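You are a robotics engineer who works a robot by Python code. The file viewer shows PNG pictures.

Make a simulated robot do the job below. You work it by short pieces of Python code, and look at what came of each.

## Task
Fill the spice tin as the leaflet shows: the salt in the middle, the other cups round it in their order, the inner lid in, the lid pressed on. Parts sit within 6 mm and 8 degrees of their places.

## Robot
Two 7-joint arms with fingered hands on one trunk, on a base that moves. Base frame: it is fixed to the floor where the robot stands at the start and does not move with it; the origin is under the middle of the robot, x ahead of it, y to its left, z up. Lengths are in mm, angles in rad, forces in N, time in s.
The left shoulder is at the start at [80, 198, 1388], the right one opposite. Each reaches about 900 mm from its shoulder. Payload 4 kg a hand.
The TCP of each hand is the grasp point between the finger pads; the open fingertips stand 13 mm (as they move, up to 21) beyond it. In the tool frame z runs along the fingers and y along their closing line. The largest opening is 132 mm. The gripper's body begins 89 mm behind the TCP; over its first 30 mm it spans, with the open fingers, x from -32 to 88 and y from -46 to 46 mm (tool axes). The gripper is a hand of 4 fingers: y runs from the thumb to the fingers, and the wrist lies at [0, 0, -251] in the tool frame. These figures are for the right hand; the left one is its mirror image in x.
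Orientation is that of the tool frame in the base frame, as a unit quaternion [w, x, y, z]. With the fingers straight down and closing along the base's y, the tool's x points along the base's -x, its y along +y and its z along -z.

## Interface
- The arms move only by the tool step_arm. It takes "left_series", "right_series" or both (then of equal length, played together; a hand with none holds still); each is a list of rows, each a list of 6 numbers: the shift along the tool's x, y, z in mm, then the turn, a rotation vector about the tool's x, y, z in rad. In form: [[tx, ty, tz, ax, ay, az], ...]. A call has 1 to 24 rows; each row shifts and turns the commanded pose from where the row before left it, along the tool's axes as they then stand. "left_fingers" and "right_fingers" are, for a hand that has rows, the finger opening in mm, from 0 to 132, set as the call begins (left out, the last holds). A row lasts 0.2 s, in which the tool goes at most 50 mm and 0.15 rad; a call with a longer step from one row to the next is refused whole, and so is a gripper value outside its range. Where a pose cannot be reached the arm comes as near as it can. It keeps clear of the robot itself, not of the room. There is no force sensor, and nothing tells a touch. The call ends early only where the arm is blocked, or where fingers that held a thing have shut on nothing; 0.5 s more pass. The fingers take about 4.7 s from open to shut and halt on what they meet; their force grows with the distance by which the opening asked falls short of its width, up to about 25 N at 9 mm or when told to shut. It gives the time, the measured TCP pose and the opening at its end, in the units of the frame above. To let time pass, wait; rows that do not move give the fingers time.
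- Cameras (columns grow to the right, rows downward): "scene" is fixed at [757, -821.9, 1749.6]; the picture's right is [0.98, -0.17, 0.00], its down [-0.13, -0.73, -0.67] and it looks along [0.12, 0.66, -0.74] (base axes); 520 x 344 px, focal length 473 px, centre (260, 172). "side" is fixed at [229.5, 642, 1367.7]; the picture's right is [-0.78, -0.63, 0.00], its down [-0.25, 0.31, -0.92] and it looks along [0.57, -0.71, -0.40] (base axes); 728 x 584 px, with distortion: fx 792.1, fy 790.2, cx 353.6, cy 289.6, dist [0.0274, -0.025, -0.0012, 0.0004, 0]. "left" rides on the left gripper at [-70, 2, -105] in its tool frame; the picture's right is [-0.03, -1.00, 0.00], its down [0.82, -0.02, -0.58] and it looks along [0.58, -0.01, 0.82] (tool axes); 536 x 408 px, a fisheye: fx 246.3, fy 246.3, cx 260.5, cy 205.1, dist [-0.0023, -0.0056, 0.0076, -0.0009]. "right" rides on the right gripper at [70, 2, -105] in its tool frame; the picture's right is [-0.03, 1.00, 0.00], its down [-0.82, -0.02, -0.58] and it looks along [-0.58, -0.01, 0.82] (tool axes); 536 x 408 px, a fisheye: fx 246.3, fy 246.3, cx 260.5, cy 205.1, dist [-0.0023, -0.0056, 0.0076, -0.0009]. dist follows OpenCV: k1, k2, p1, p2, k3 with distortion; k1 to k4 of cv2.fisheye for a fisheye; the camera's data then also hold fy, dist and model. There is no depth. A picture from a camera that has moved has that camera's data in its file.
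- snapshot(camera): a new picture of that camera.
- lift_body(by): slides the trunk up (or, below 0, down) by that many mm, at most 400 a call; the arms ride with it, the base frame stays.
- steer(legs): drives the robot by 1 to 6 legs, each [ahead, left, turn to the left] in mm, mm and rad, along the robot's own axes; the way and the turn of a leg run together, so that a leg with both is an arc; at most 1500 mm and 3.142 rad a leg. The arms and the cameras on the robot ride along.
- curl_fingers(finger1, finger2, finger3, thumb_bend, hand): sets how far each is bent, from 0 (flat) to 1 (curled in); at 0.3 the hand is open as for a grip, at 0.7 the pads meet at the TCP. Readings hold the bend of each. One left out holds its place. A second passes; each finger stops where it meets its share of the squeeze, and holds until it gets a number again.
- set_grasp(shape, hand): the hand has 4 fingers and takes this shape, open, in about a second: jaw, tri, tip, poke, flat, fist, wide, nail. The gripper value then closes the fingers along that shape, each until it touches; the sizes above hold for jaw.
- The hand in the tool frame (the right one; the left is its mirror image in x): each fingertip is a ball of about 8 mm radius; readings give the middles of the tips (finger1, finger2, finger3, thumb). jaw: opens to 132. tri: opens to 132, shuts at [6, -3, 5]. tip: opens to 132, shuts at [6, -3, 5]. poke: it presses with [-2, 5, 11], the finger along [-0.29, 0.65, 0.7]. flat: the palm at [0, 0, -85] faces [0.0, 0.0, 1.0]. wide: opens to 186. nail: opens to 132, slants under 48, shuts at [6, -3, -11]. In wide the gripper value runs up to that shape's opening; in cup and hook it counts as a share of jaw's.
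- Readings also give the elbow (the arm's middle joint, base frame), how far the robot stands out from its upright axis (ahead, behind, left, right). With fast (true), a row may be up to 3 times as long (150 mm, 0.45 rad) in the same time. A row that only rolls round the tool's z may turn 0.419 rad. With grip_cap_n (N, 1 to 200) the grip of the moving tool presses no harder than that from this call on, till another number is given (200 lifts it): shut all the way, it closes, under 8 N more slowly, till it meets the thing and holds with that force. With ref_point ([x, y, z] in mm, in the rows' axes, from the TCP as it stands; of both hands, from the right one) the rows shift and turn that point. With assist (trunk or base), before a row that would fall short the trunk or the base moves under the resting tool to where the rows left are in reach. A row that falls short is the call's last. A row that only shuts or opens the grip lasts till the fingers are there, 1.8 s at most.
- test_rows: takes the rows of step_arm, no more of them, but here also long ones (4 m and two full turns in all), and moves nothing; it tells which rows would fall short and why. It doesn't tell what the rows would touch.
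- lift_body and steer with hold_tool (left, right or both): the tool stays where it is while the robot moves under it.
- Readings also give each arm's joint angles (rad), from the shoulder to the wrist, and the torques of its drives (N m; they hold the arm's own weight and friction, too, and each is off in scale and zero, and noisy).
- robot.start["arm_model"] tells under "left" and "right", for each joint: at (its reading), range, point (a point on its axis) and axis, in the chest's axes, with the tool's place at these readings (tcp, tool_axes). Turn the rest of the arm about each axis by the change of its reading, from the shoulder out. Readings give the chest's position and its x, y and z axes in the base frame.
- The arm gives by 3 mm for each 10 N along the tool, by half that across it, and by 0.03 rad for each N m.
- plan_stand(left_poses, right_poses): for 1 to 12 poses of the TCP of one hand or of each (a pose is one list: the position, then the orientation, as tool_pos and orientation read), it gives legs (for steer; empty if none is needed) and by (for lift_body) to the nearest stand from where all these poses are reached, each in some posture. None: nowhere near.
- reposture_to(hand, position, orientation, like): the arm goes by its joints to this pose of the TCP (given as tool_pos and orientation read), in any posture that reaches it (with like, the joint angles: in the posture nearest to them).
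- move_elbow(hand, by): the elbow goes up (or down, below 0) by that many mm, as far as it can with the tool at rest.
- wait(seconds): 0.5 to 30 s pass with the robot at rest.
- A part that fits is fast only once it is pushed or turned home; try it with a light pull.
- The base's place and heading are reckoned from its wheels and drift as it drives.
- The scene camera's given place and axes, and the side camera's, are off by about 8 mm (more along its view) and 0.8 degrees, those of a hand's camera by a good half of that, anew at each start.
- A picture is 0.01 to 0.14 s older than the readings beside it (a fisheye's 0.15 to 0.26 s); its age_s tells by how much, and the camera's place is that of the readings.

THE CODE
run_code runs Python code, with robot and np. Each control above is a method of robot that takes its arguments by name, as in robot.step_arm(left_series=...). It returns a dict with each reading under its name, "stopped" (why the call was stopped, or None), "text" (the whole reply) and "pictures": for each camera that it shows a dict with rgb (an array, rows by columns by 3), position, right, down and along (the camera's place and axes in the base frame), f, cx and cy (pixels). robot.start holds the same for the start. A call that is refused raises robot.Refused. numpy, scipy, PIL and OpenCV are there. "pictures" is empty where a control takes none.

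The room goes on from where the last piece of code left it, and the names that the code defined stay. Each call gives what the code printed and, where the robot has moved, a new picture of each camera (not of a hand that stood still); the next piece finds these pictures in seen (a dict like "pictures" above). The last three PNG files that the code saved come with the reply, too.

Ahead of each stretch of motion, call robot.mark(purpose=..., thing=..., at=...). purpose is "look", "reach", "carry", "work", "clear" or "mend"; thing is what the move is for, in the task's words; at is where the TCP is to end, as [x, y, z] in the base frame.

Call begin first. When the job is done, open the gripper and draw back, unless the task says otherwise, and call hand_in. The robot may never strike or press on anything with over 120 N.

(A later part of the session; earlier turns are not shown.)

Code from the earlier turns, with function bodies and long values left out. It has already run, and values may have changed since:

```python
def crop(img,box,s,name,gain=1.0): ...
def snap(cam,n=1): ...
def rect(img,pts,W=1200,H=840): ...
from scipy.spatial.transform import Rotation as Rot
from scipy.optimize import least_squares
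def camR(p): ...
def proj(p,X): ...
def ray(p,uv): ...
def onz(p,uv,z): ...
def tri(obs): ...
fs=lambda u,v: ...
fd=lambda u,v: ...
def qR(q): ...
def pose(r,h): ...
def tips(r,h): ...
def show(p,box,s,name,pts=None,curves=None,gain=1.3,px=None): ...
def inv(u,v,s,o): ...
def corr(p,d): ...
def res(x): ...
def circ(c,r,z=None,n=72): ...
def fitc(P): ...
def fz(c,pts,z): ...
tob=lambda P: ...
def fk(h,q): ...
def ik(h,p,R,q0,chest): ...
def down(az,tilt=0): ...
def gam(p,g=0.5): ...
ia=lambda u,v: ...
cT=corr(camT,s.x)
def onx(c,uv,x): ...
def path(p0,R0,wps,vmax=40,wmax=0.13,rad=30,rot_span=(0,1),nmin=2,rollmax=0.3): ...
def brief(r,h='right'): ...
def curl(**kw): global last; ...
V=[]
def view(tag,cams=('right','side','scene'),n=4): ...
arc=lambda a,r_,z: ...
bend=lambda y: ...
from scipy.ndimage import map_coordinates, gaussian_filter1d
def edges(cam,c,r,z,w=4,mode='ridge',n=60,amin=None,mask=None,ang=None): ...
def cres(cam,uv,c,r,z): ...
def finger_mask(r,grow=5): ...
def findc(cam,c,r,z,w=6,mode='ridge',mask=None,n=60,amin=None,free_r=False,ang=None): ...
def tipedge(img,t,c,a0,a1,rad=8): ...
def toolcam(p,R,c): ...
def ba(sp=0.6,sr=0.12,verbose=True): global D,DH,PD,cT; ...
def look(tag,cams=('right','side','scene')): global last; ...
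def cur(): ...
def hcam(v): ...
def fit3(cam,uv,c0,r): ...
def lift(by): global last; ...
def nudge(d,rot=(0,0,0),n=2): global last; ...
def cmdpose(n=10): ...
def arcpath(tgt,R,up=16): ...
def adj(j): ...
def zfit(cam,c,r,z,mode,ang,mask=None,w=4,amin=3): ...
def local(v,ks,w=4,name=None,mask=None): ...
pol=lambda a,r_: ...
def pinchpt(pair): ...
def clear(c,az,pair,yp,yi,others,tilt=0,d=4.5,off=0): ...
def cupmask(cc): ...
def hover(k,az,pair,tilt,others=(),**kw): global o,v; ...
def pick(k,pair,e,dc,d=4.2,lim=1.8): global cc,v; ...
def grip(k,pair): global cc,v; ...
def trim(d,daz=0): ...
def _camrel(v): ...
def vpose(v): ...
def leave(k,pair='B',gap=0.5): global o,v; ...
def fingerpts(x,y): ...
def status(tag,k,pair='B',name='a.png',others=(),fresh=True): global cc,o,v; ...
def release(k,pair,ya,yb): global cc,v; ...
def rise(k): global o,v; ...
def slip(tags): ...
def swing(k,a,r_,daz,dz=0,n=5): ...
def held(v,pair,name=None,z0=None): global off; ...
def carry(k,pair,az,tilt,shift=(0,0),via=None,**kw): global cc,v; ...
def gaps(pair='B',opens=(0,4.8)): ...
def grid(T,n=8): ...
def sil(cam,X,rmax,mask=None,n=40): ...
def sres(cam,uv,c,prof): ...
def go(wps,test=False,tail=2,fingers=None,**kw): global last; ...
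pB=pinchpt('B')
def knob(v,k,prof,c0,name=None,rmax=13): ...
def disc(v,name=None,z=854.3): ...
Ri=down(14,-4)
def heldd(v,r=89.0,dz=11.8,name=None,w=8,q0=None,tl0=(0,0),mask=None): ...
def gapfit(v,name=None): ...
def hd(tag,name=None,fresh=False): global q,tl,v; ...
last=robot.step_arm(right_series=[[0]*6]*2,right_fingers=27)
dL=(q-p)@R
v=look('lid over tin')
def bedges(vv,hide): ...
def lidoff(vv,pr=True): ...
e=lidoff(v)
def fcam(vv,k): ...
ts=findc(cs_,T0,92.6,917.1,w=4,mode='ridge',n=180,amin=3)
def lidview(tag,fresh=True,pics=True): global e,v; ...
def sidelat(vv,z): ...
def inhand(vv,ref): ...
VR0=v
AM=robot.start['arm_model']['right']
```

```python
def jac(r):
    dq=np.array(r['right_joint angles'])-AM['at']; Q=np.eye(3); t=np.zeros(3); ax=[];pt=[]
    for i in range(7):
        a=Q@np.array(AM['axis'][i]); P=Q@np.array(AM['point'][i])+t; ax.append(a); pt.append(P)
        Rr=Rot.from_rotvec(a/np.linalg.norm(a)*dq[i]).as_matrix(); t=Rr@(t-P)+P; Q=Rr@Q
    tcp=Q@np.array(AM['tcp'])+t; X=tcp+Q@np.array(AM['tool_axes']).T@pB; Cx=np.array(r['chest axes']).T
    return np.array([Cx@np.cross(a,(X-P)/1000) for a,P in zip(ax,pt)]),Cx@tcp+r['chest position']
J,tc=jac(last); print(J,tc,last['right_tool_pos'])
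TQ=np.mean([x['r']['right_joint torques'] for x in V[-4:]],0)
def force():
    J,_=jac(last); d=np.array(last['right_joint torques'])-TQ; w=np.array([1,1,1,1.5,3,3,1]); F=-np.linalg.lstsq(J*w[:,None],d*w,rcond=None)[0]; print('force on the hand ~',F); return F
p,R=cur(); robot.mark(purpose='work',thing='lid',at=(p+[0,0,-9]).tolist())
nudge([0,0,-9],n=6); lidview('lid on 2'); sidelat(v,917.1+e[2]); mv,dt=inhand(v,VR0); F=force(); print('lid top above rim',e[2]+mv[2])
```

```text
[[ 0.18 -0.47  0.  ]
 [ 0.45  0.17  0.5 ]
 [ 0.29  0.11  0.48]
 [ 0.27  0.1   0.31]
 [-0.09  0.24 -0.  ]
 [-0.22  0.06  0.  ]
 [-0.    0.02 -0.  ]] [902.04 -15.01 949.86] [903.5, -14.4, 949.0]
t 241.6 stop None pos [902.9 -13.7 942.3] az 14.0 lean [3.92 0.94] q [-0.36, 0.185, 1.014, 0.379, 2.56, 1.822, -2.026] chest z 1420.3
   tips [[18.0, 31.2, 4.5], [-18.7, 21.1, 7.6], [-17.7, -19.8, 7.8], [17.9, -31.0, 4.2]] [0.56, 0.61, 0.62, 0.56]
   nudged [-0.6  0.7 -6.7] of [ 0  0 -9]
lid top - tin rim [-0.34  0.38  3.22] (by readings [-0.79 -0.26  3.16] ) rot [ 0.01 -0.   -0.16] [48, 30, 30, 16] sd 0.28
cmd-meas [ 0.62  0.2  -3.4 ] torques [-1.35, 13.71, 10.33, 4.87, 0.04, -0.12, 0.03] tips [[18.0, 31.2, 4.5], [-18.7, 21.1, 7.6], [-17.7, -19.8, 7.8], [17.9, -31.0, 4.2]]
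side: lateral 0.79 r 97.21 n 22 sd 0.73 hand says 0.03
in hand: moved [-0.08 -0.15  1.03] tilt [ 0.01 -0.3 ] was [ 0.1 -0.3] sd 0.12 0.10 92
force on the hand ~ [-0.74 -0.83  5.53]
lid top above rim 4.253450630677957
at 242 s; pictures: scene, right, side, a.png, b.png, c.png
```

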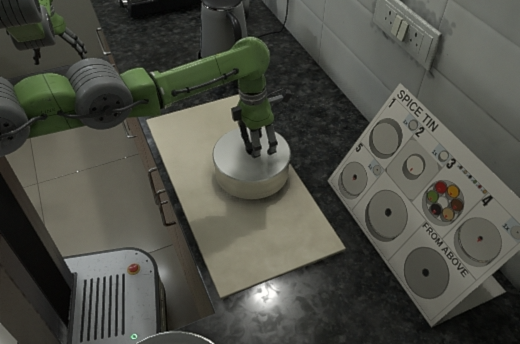

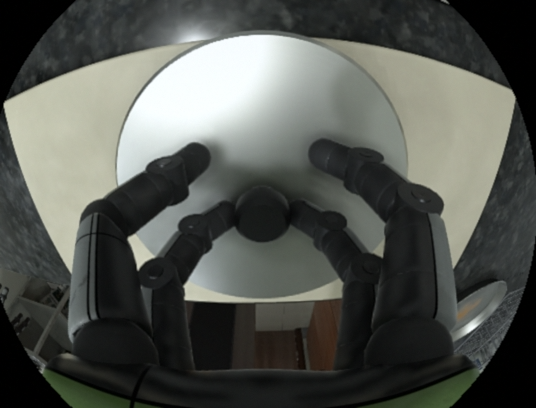

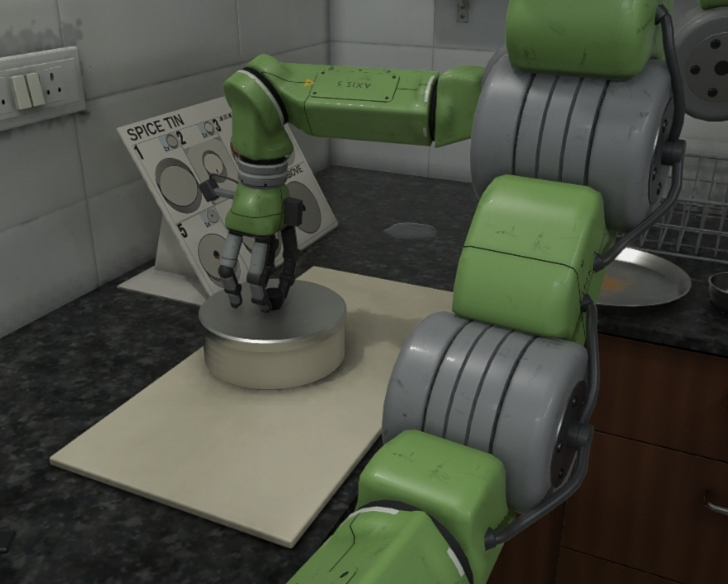

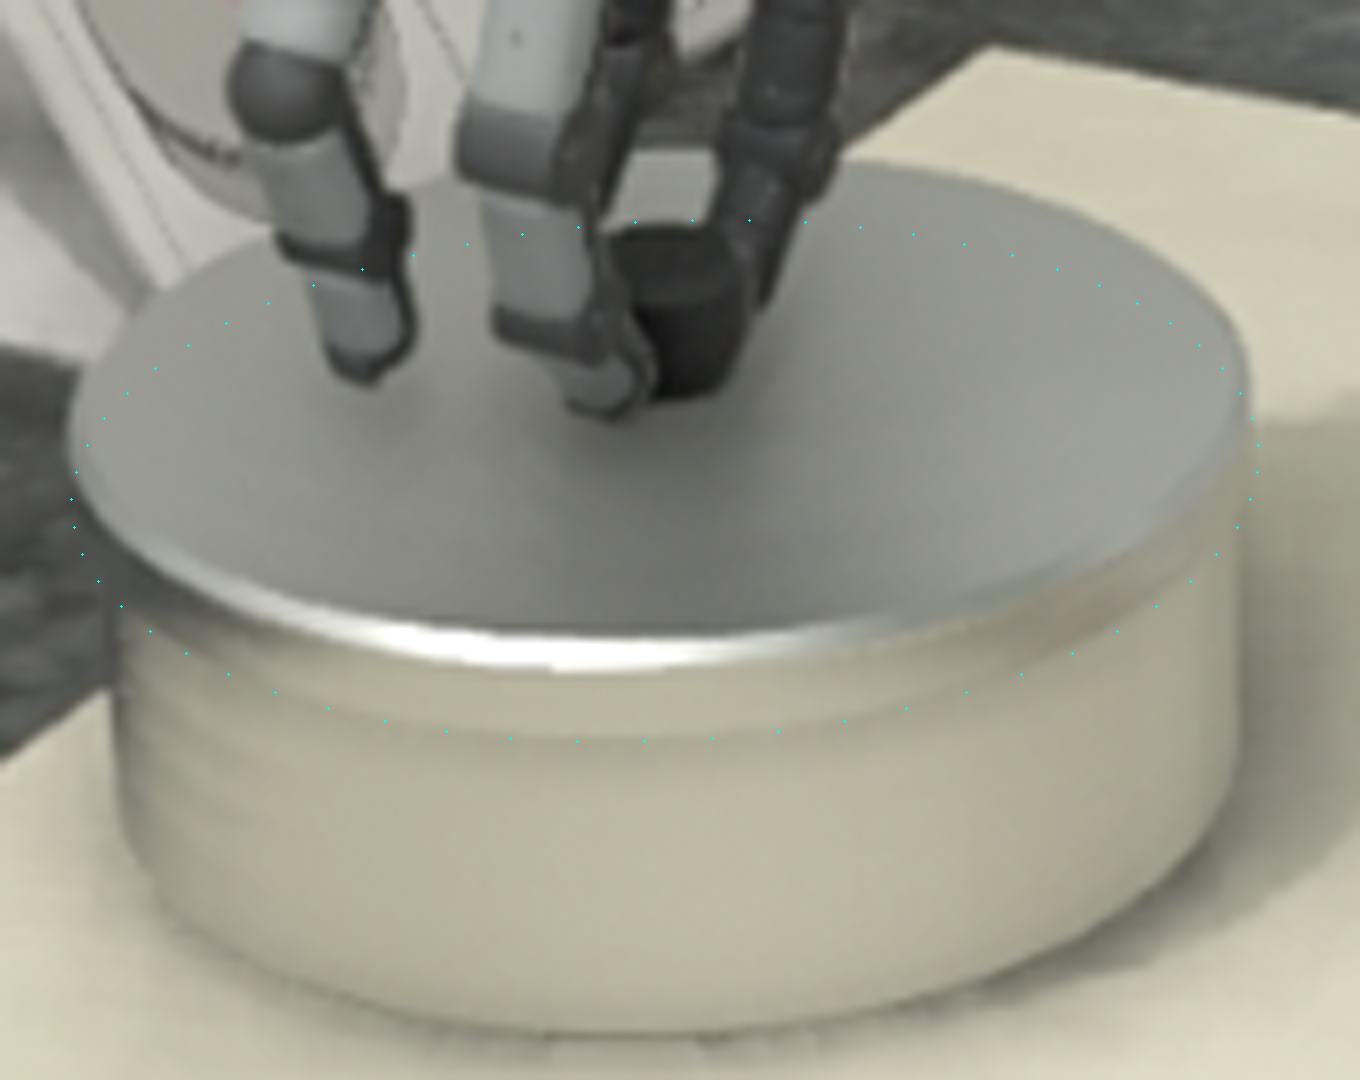

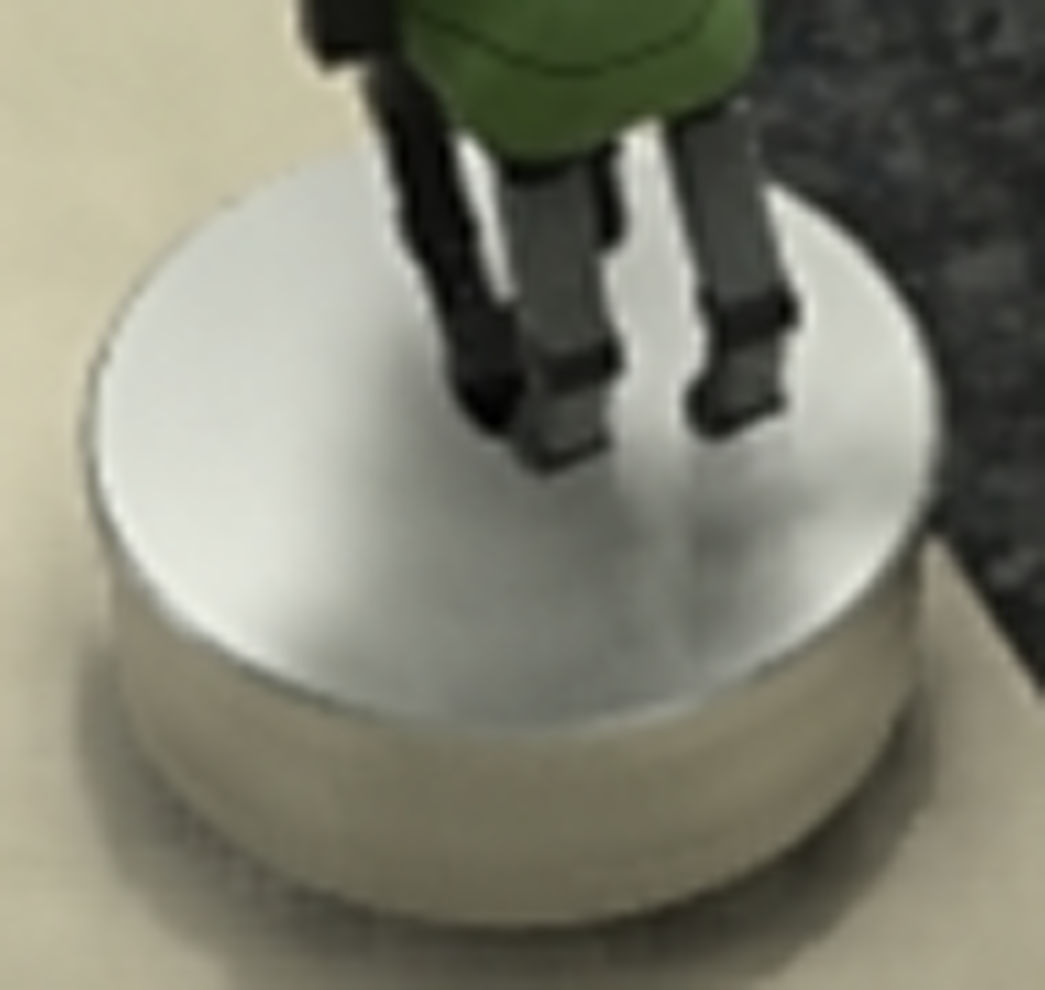

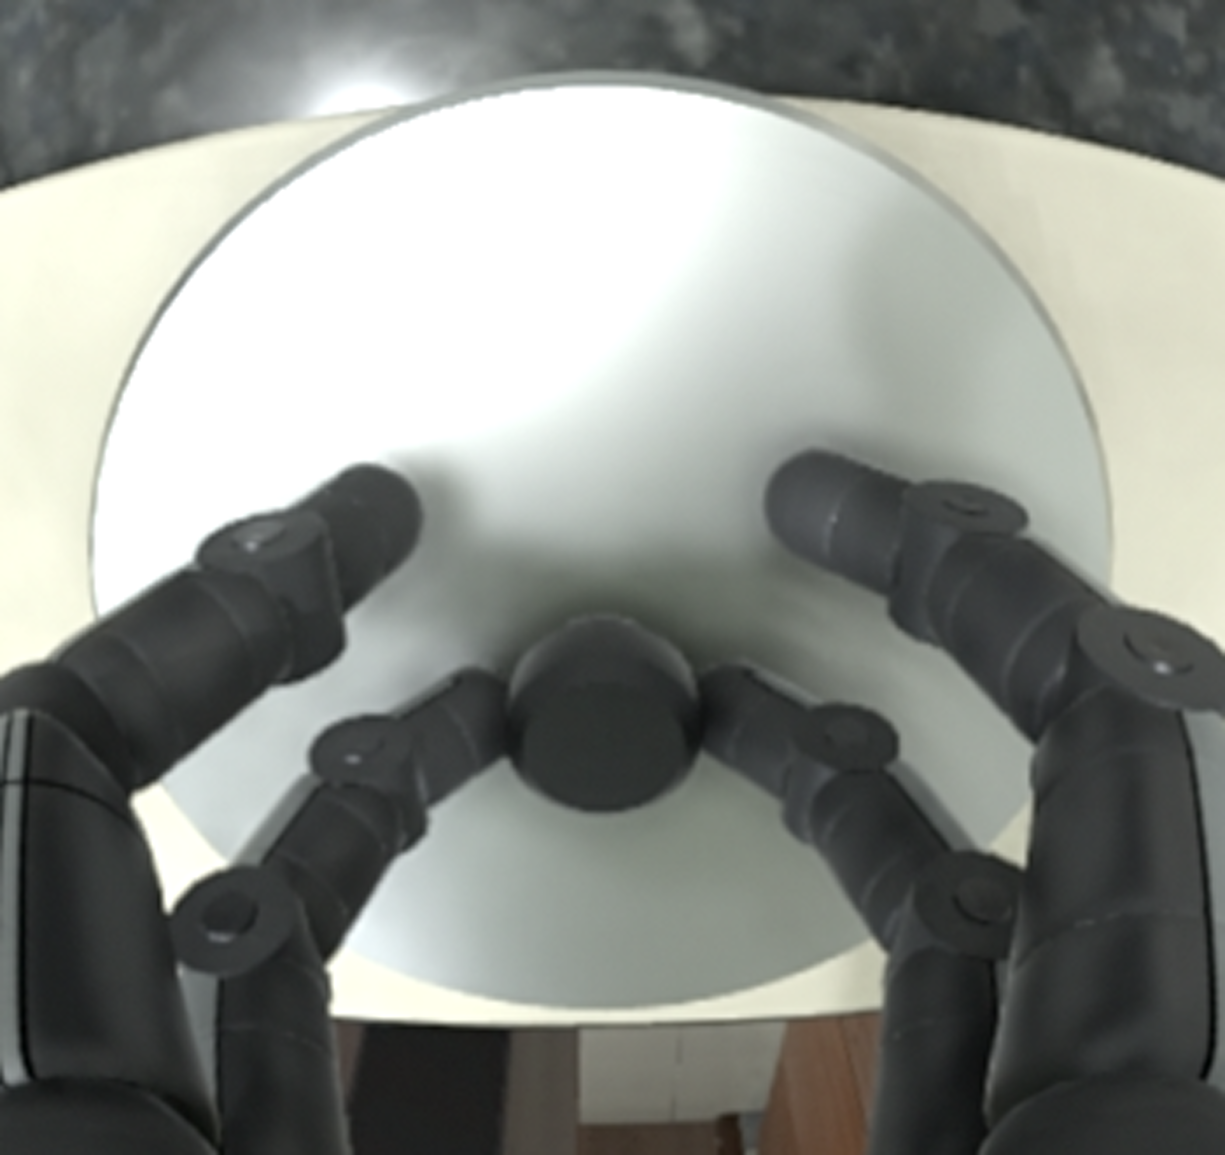

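```python
def sidez(vv,ref):
    "drop of the lid in the side picture since ref, mm (front bright edge, back edge), and of the tin's foot"
    out=[]
    for (x0,x1,y0,y1) in ((250,275,333,349),(305,325,279,294),(255,285,383,394)):
        a=ref['side']['rgb'].mean(2); b=vv['side']['rgb'].mean(2); yy,xx=np.mgrid[y0:y1,x0:x1]; A=a[yy,xx]; A=(A-A.mean())/A.std()
        def c(d): B=map_coordinates(b,[yy+d,xx],order=3); return -np.mean(A*(B-B.mean())/B.std())
        ds=np.arange(-5,5,0.05); out.append(ds[np.argmin([c(d) for d in ds])]*1.5)
    print('side: down by (front, back, foot)',np.array(out)); return np.array(out)
VC=v; sidez(v,V[-2])
p,R=cur(); robot.mark(purpose='work',thing='lid',at=(p+[0,0,-4]).tolist())
nudge([0,0,-8],n=5); lidview('lid press 1'); mv,dt=inhand(v,VR0); F=force(); print('lid top above rim',e[2]+mv[2]); sidez(v,VC)
```

```text
side: down by (front, back, foot) [ 7.27  6.52 -0.  ]
t 243.6 stop None pos [903.5 -14.1 940.8] az 14.0 lean [3.81 0.93] q [-0.358, 0.201, 0.995, 0.374, 2.566, 1.813, -2.023] chest z 1419.7
   tips [[18.0, 31.2, 4.5], [-18.3, 20.9, 7.3], [-18.1, -19.7, 7.0], [17.9, -31.0, 4.2]] [0.56, 0.62, 0.62, 0.56]
   nudged [ 0.6 -0.4 -1.4] of [ 0  0 -8]
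lid top - tin rim [0.43 0.72 1.49] (by readings [0.05 0.19 1.07] ) rot [ 0.    0.   -0.14] [46, 30, 30, 22] sd 0.24
cmd-meas [-0.17 -0.18 -9.02] torques [-1.01, 8.74, 6.01, 2.18, -0.06, -0.35, 0.02] tips [[18.0, 31.2, 4.5], [-18.3, 20.9, 7.3], [-18.1, -19.7, 7.0], [17.9, -31.0, 4.2]]
in hand: moved [-0.25 -0.15  2.58] tilt [ 0.05 -0.14] was [ 0.1 -0.3] sd 0.12 0.12 94
force on the hand ~ [-1.71 -0.67 15.51]
lid top above rim 4.073821105542358
side: down by (front, back, foot) [ 0.15  0.37 -0.  ]
at 244 s; pictures: scene, side, a.png, b.png, c.png
```

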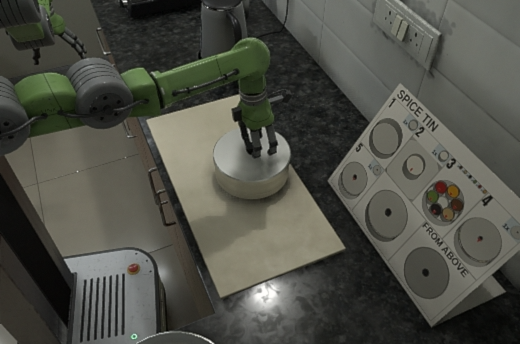

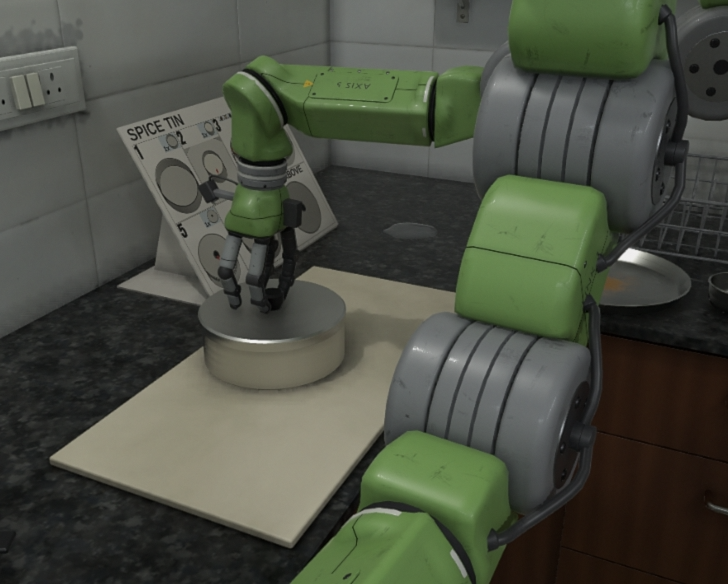

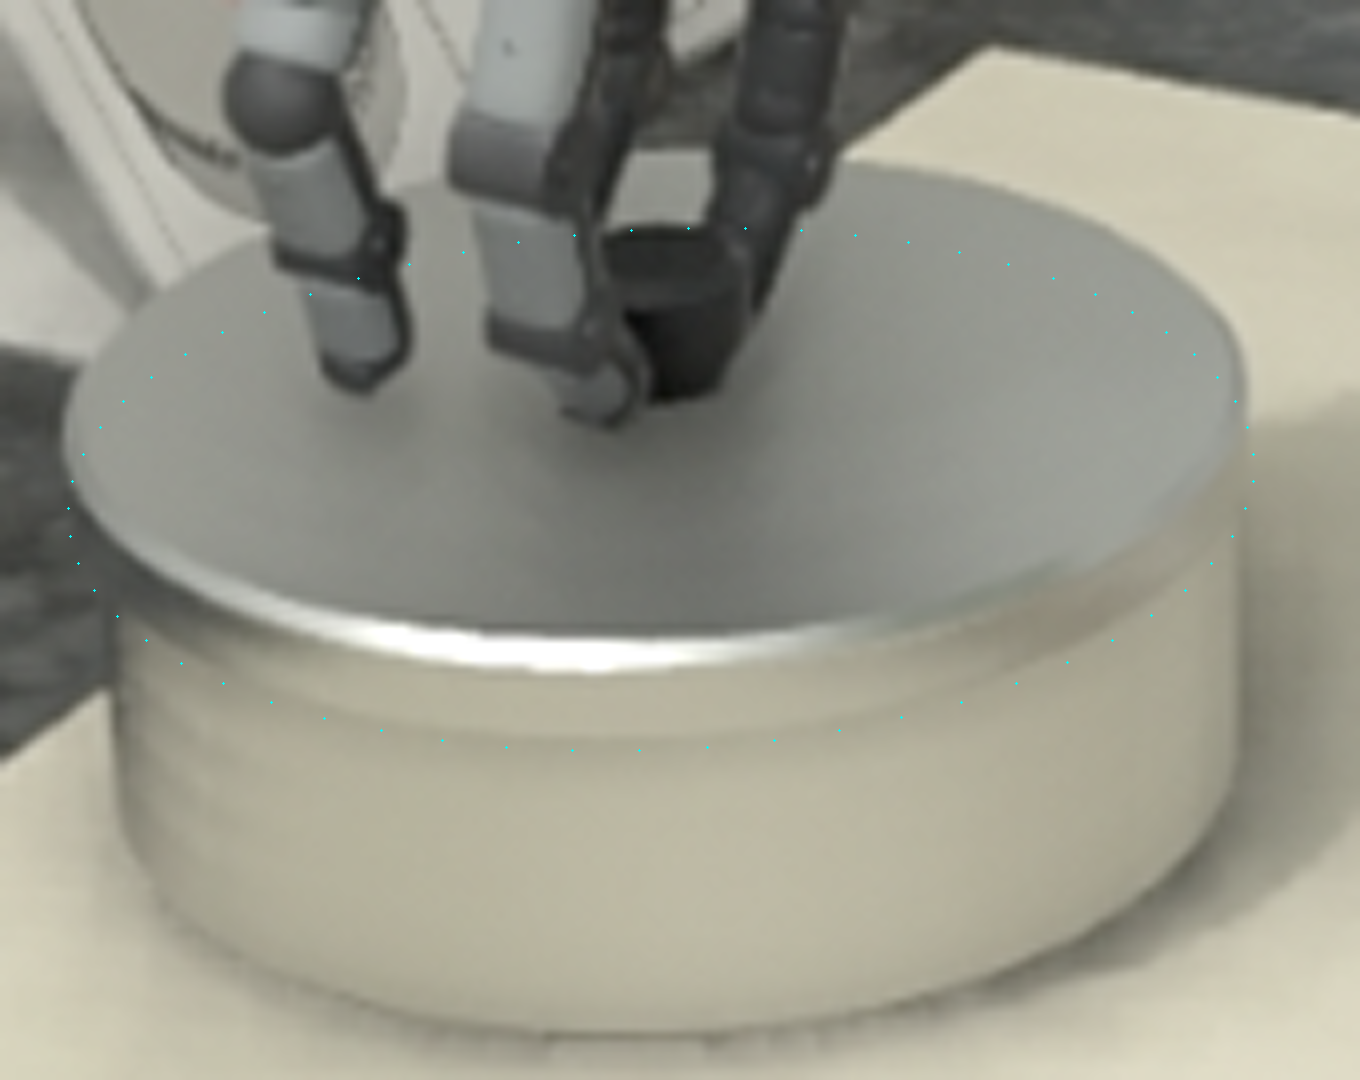

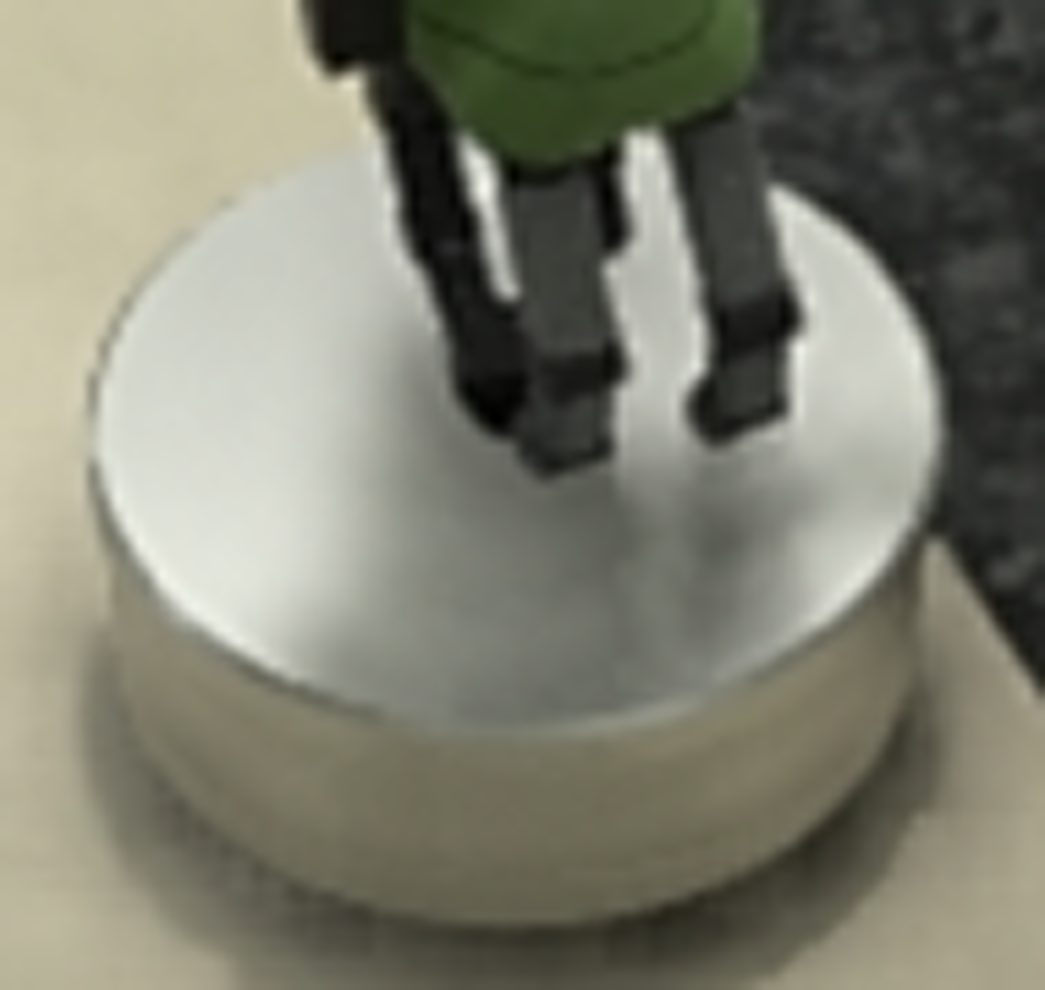

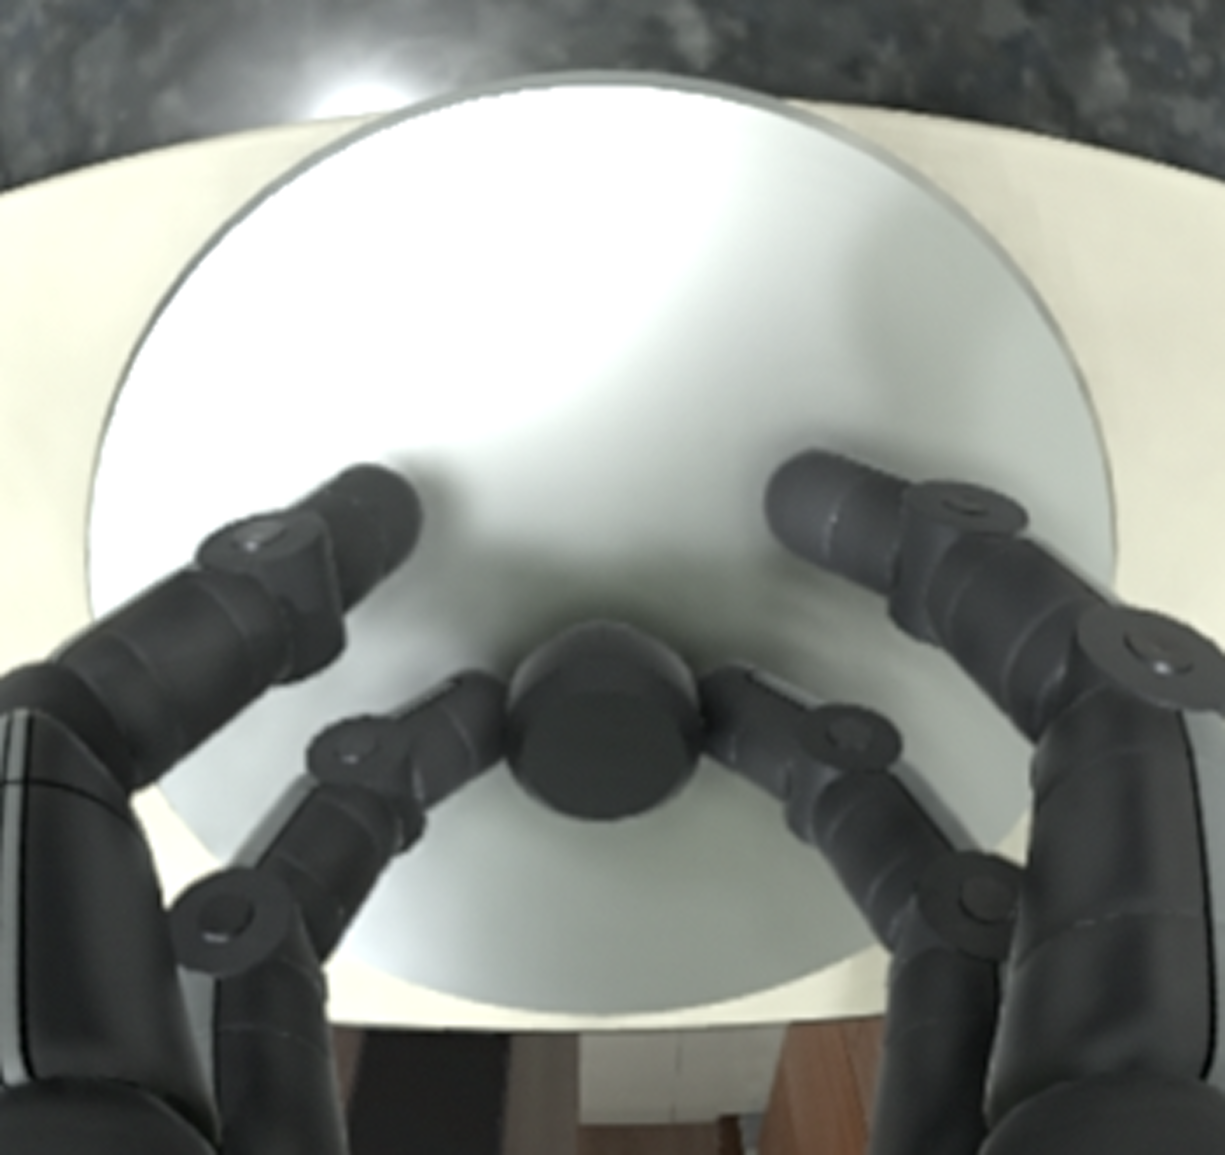

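```python
nudge([-1.3,-0.8,-9],n=5); lidview('lid press 2'); mv,dt=inhand(v,VR0); F=force(); print('lid top above rim',e[2]+mv[2],'off',e[:2]+mv[:2]); sidez(v,VC); sidelat(v,917.1+e[2]+mv[2]); print(last['text'][-300:])
```

```text
t 245.4 stop None pos [904.9 -12.9 938.4] az 14.0 lean [3.81 0.93] q [-0.356, 0.206, 0.984, 0.374, 2.569, 1.806, -2.019] chest z 1419.4
   tips [[18.0, 31.2, 4.5], [-18.3, 20.9, 7.3], [-18.1, -19.7, 7.0], [17.9, -31.0, 4.2]] [0.56, 0.62, 0.62, 0.56]
   nudged [ 1.3  1.2 -2.4] of [-1.3 -0.8 -9. ]
lid top - tin rim [ 0.31  0.56 -0.08] (by readings [ 0.    0.23 -0.27] ) rot [ 0.01 -0.01 -0.12] [46, 30, 31, 22] sd 0.23
cmd-meas [ -1.4   -1.11 -16.85] torques [-1.29, 3.57, 1.38, -0.76, -0.03, -0.3, 0.02] tips [[18.0, 31.2, 4.5], [-18.3, 20.9, 7.3], [-18.1, -19.7, 7.0], [17.9, -31.0, 4.2]]
in hand: moved [-0.27 -0.34  3.18] tilt [ 0.05 -0.23] was [ 0.1 -0.3] sd 0.12 0.12 94
force on the hand ~ [-1.6  -0.84 25.29]
lid top above rim 3.0992439577493656 off [0.03 0.22]
side: down by (front, back, foot) [ 1.35  1.2  -0.  ]
side: lateral 1.02 r 96.91 n 22 sd 0.68 hand says 0.61
.03, -0.3, 0.02]
right_elbow: [601.5, -127.8, 1227.7]
trunk travel left (down, up): [-829.0, 11.0]
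robot x, y, heading: [334.8, 0.0, 0.0]
stands out: [658.0, 275.0, 699.0, 283.0]
chest position: [329.4, 0.9, 1419.3]
chest axes: [[1.0, 0.0029, 0.0017], [-0.0029, 1.0, -0.0015], [-0.0017, 0.0015, 1.0]]
at 246 s; pictures: scene, side, a.png, b.png, c.png
```

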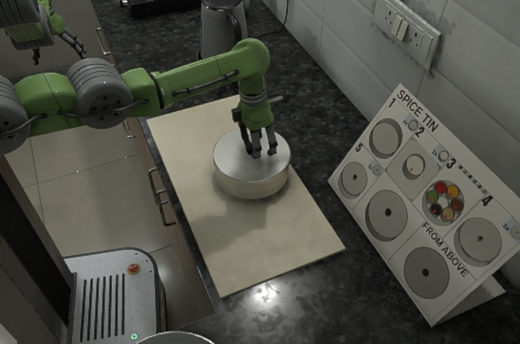

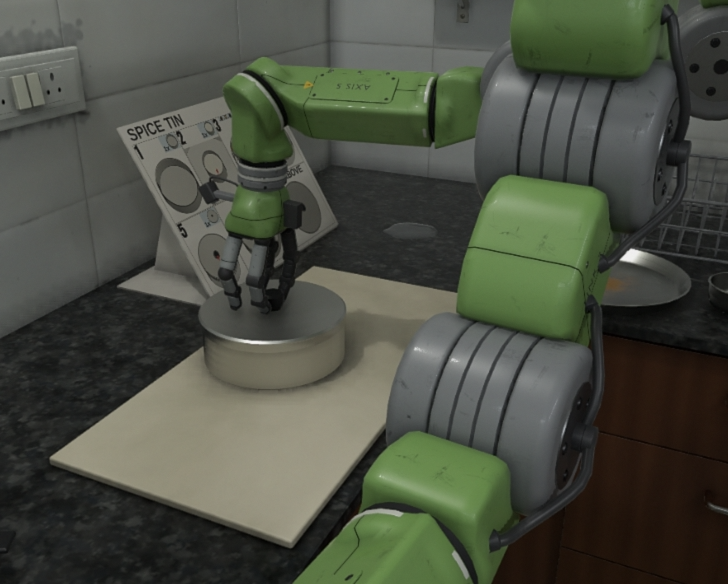

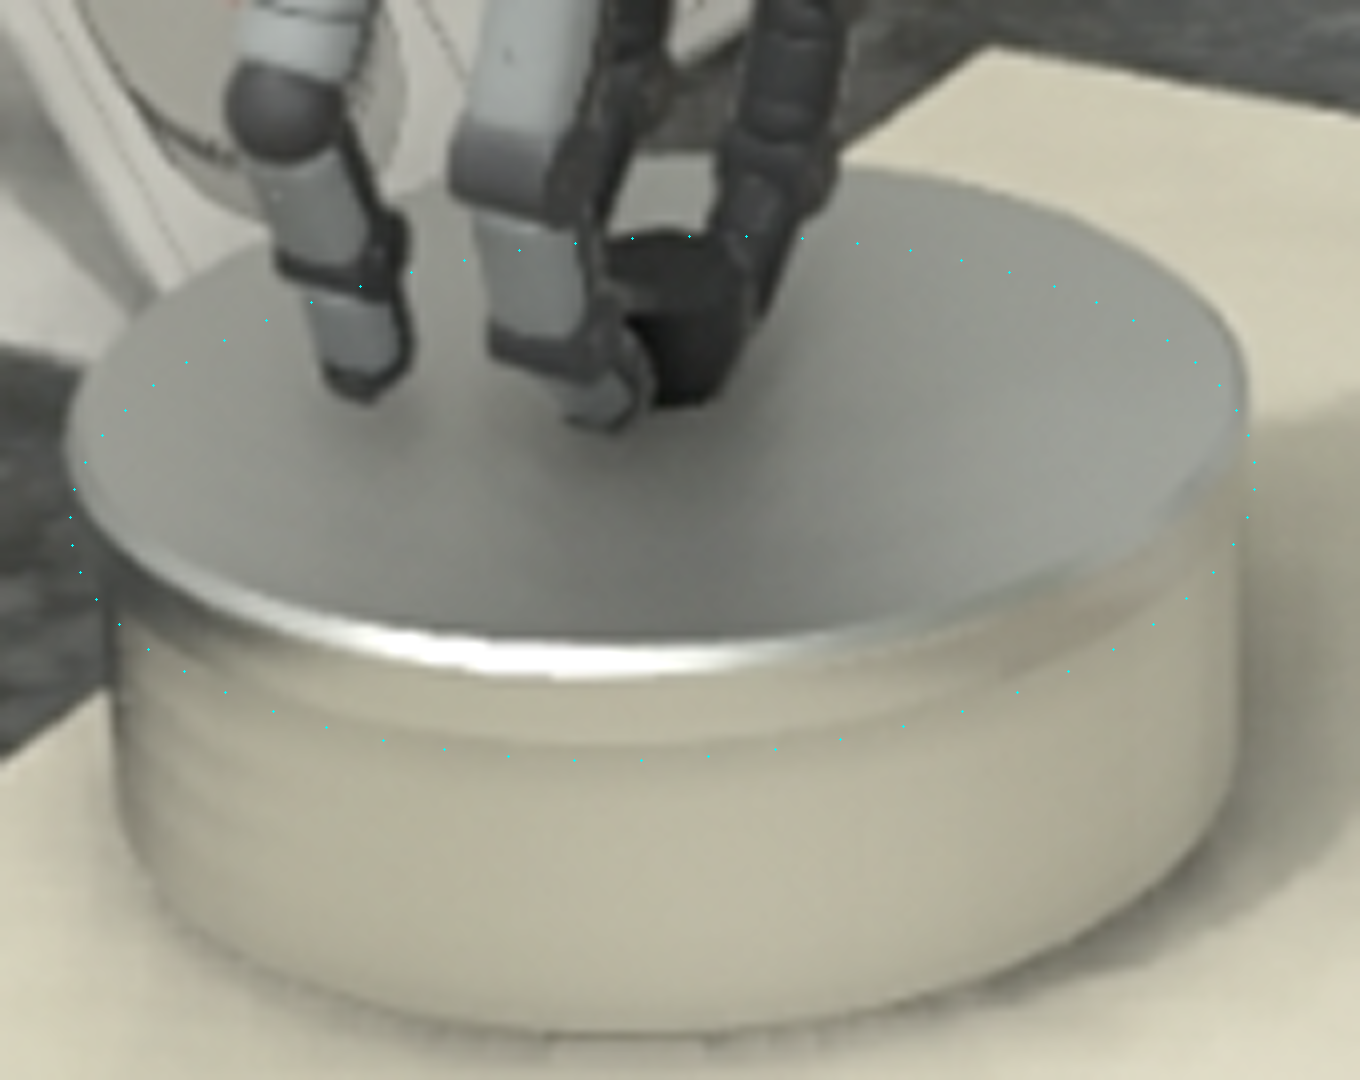

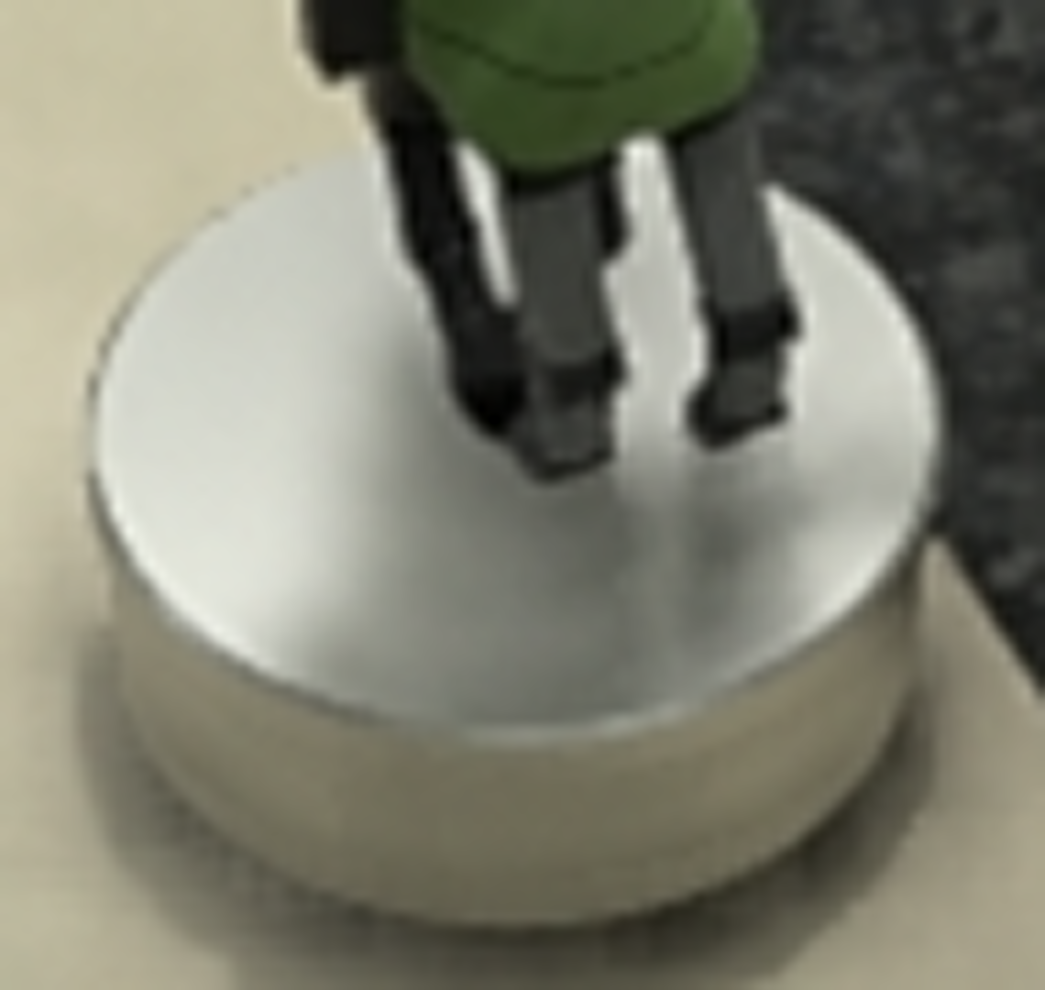

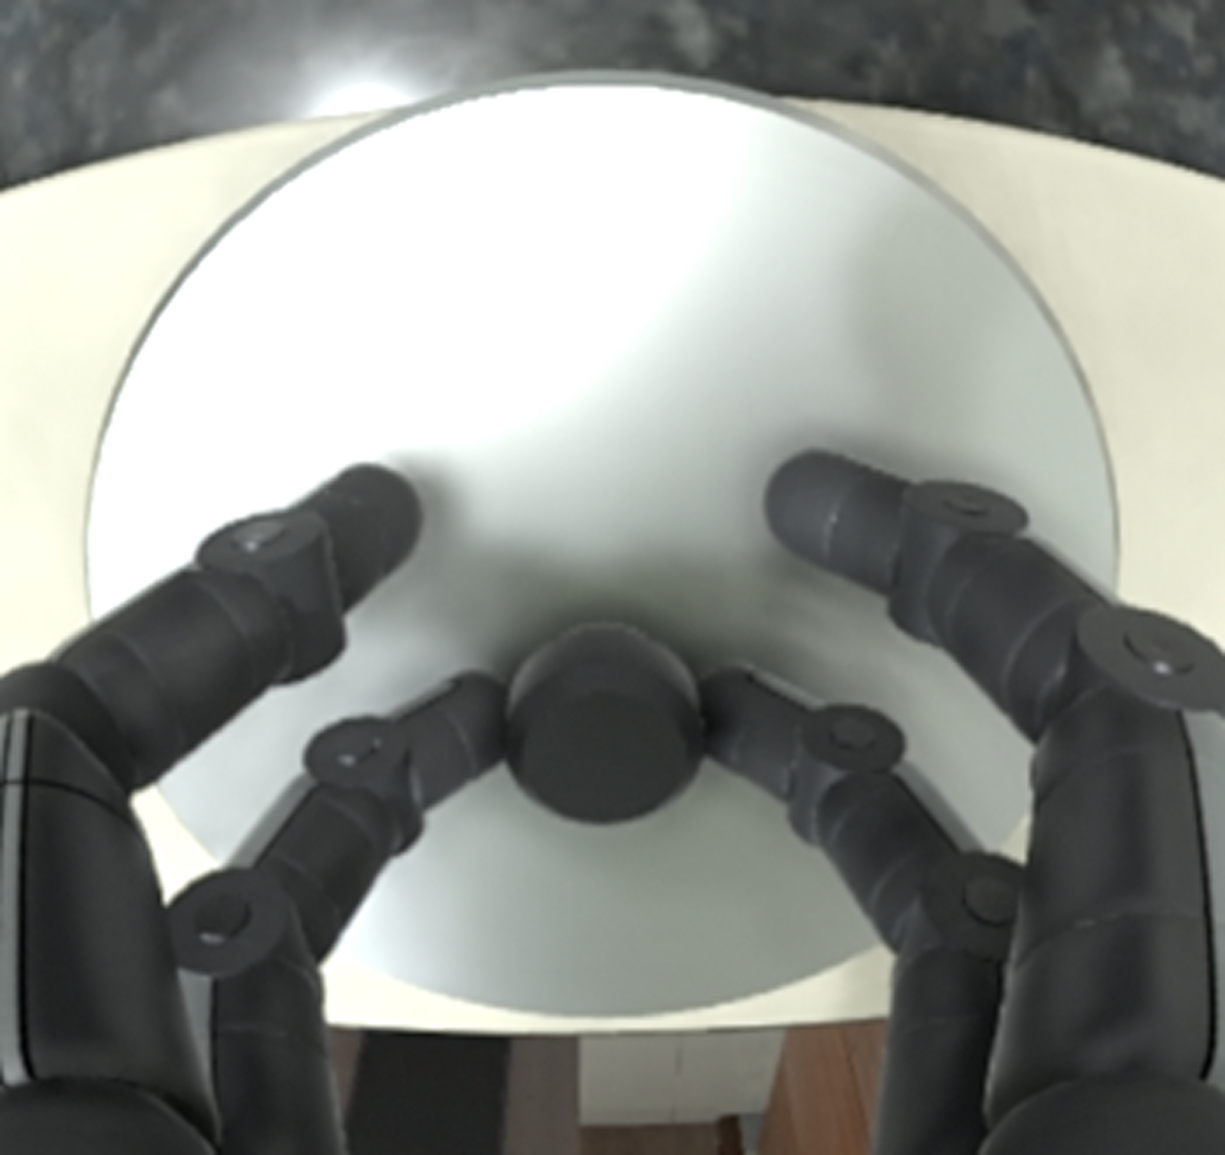

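```python
VP2=v
nudge([0,0,-7],n=4); lidview('lid press 3',pics=False); mv,dt=inhand(v,VR0); F=force(); print('lid top above rim',e[2]+mv[2],'off',e[:2]+mv[:2]); sidez(v,VC); sidelat(v,917.1+e[2]+mv[2]); print(last['text'][-200:])
```

```text
t 247.0 stop None pos [902.8 -11.5 937.3] az 14.0 lean [3.95 0.72] q [-0.36, 0.223, 0.965, 0.367, 2.571, 1.801, -2.014] chest z 1420.1
   tips [[18.0, 31.2, 4.5], [-17.6, 21.3, 6.1], [-18.3, -18.4, 5.3], [17.9, -31.0, 4.2]] [0.56, 0.61, 0.63, 0.56]
   nudged [-2.2  1.4 -1.1] of [ 0  0 -7]
lid top - tin rim [-0.11  2.6  -0.69] (by readings [-0.66  2.07 -1.57] ) rot [ 0.01 -0.01 -0.08] [45, 29, 30, 22] sd 0.17
cmd-meas [ -0.65  -3.04 -22.55] torques [-1.88, -0.74, -2.45, -2.98, 0.31, -0.66, 0.05] tips [[18.0, 31.2, 4.5], [-17.6, 21.3, 6.1], [-18.3, -18.4, 5.3], [17.9, -31.0, 4.2]]
in hand: moved [-0.15 -1.23  3.83] tilt [-0.   -0.39] was [ 0.1 -0.3] sd 0.12 0.10 94
force on the hand ~ [-3.65 -2.87 35.59]
lid top above rim 3.1402250044101585 off [-0.25  1.37]
side: down by (front, back, foot) [ 1.35  1.2  -0.  ]
side: lateral 1.01 r 96.92 n 22 sd 0.65 hand says 1.76
obot x, y, heading: [334.8, 0.0, 0.0]
stands out: [658.0, 275.0, 699.0, 283.0]
chest position: [327.9, 0.4, 1420.0]
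chest axes: [[1.0, 0.0029, 0.0033], [-0.0029, 1.0, -0.0012], [-0.0033, 0.0012, 1.0]]
at 248 s; pictures: scene, side
```

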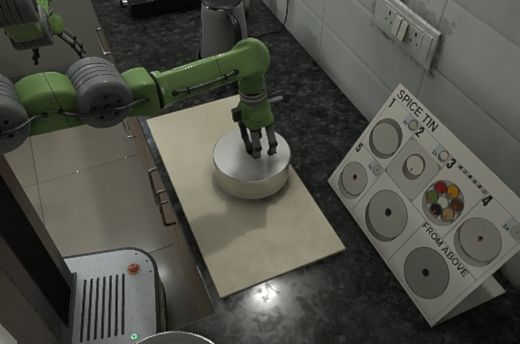

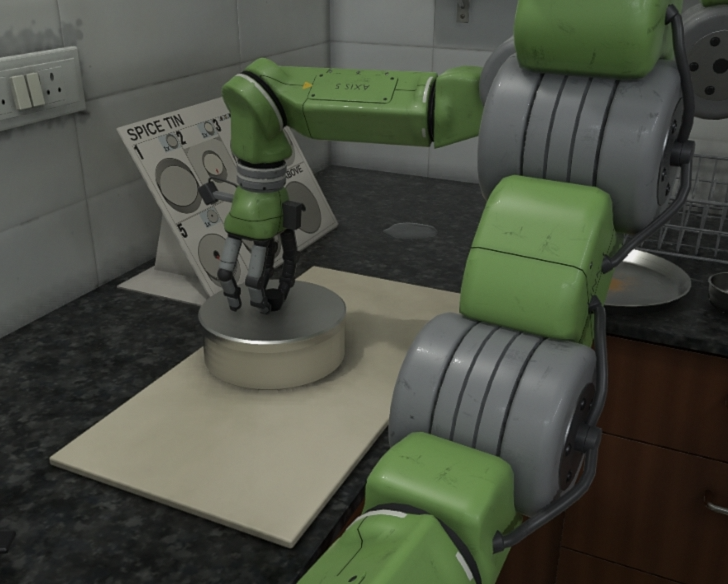

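```python
VP3=v
p,R=cur(); robot.mark(purpose='work',thing='lid',at=(p+[0,0,4]).tolist())
nudge([1.0,0.8,28.5],n=9); lidview('lid pull 1'); mv,dt=inhand(v,VR0); F=force(); print('lid top above rim',e[2]+mv[2],'off',e[:2]+mv[:2]); sidez(v,VP3); sidelat(v,917.1+e[2]+mv[2]); print(last['text'][-200:])
```

```text
t 249.7 stop None pos [903.2 -15.  942.8] az 13.9 lean [3.82 0.81] q [-0.358, 0.171, 1.025, 0.391, 2.555, 1.833, -2.032] chest z 1419.4
   tips [[18.0, 31.2, 4.5], [-17.2, 20.2, 7.9], [-18.0, -20.8, 8.0], [17.9, -31.0, 4.2]] [0.56, 0.62, 0.61, 0.56]
   nudged [ 0.3 -3.6  5.6] of [ 1.   0.8 28.5]
lid top - tin rim [-0.57 -0.31  4.12] (by readings [-0.49 -1.38  3.71] ) rot [ 0.   -0.   -0.07] [48, 30, 31, 15] sd 0.15
cmd-meas [-0.37  0.71  1.15] torques [-0.73, 18.72, 14.66, 7.51, -0.21, -0.11, 0.02] tips [[18.0, 31.2, 4.5], [-17.2, 20.2, 7.9], [-18.0, -20.8, 8.0], [17.9, -31.0, 4.2]]
in hand: moved [ 0.46  0.84 -1.01] tilt [ 0.13 -0.24] was [ 0.1 -0.3] sd 0.12 0.09 94
force on the hand ~ [-0.44  0.37 -4.36]
lid top above rim 3.1088324976201562 off [-0.11  0.52]
side: down by (front, back, foot) [-0.08 -0.08 -0.08]
side: lateral 0.86 r 96.92 n 22 sd 0.76 hand says -0.62

robot x, y, heading: [334.8, 0.0, 0.0]
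stands out: [657.0, 275.0, 699.0, 283.0]
chest position: [333.6, 3.0, 1419.5]
chest axes: [[1.0, 0.0029, -0.002], [-0.0029, 1.0, -0.0016], [0.002, 0.0016, 1.0]]
at 250 s; pictures: scene, right, left, side, a.png, b.png, c.png
```

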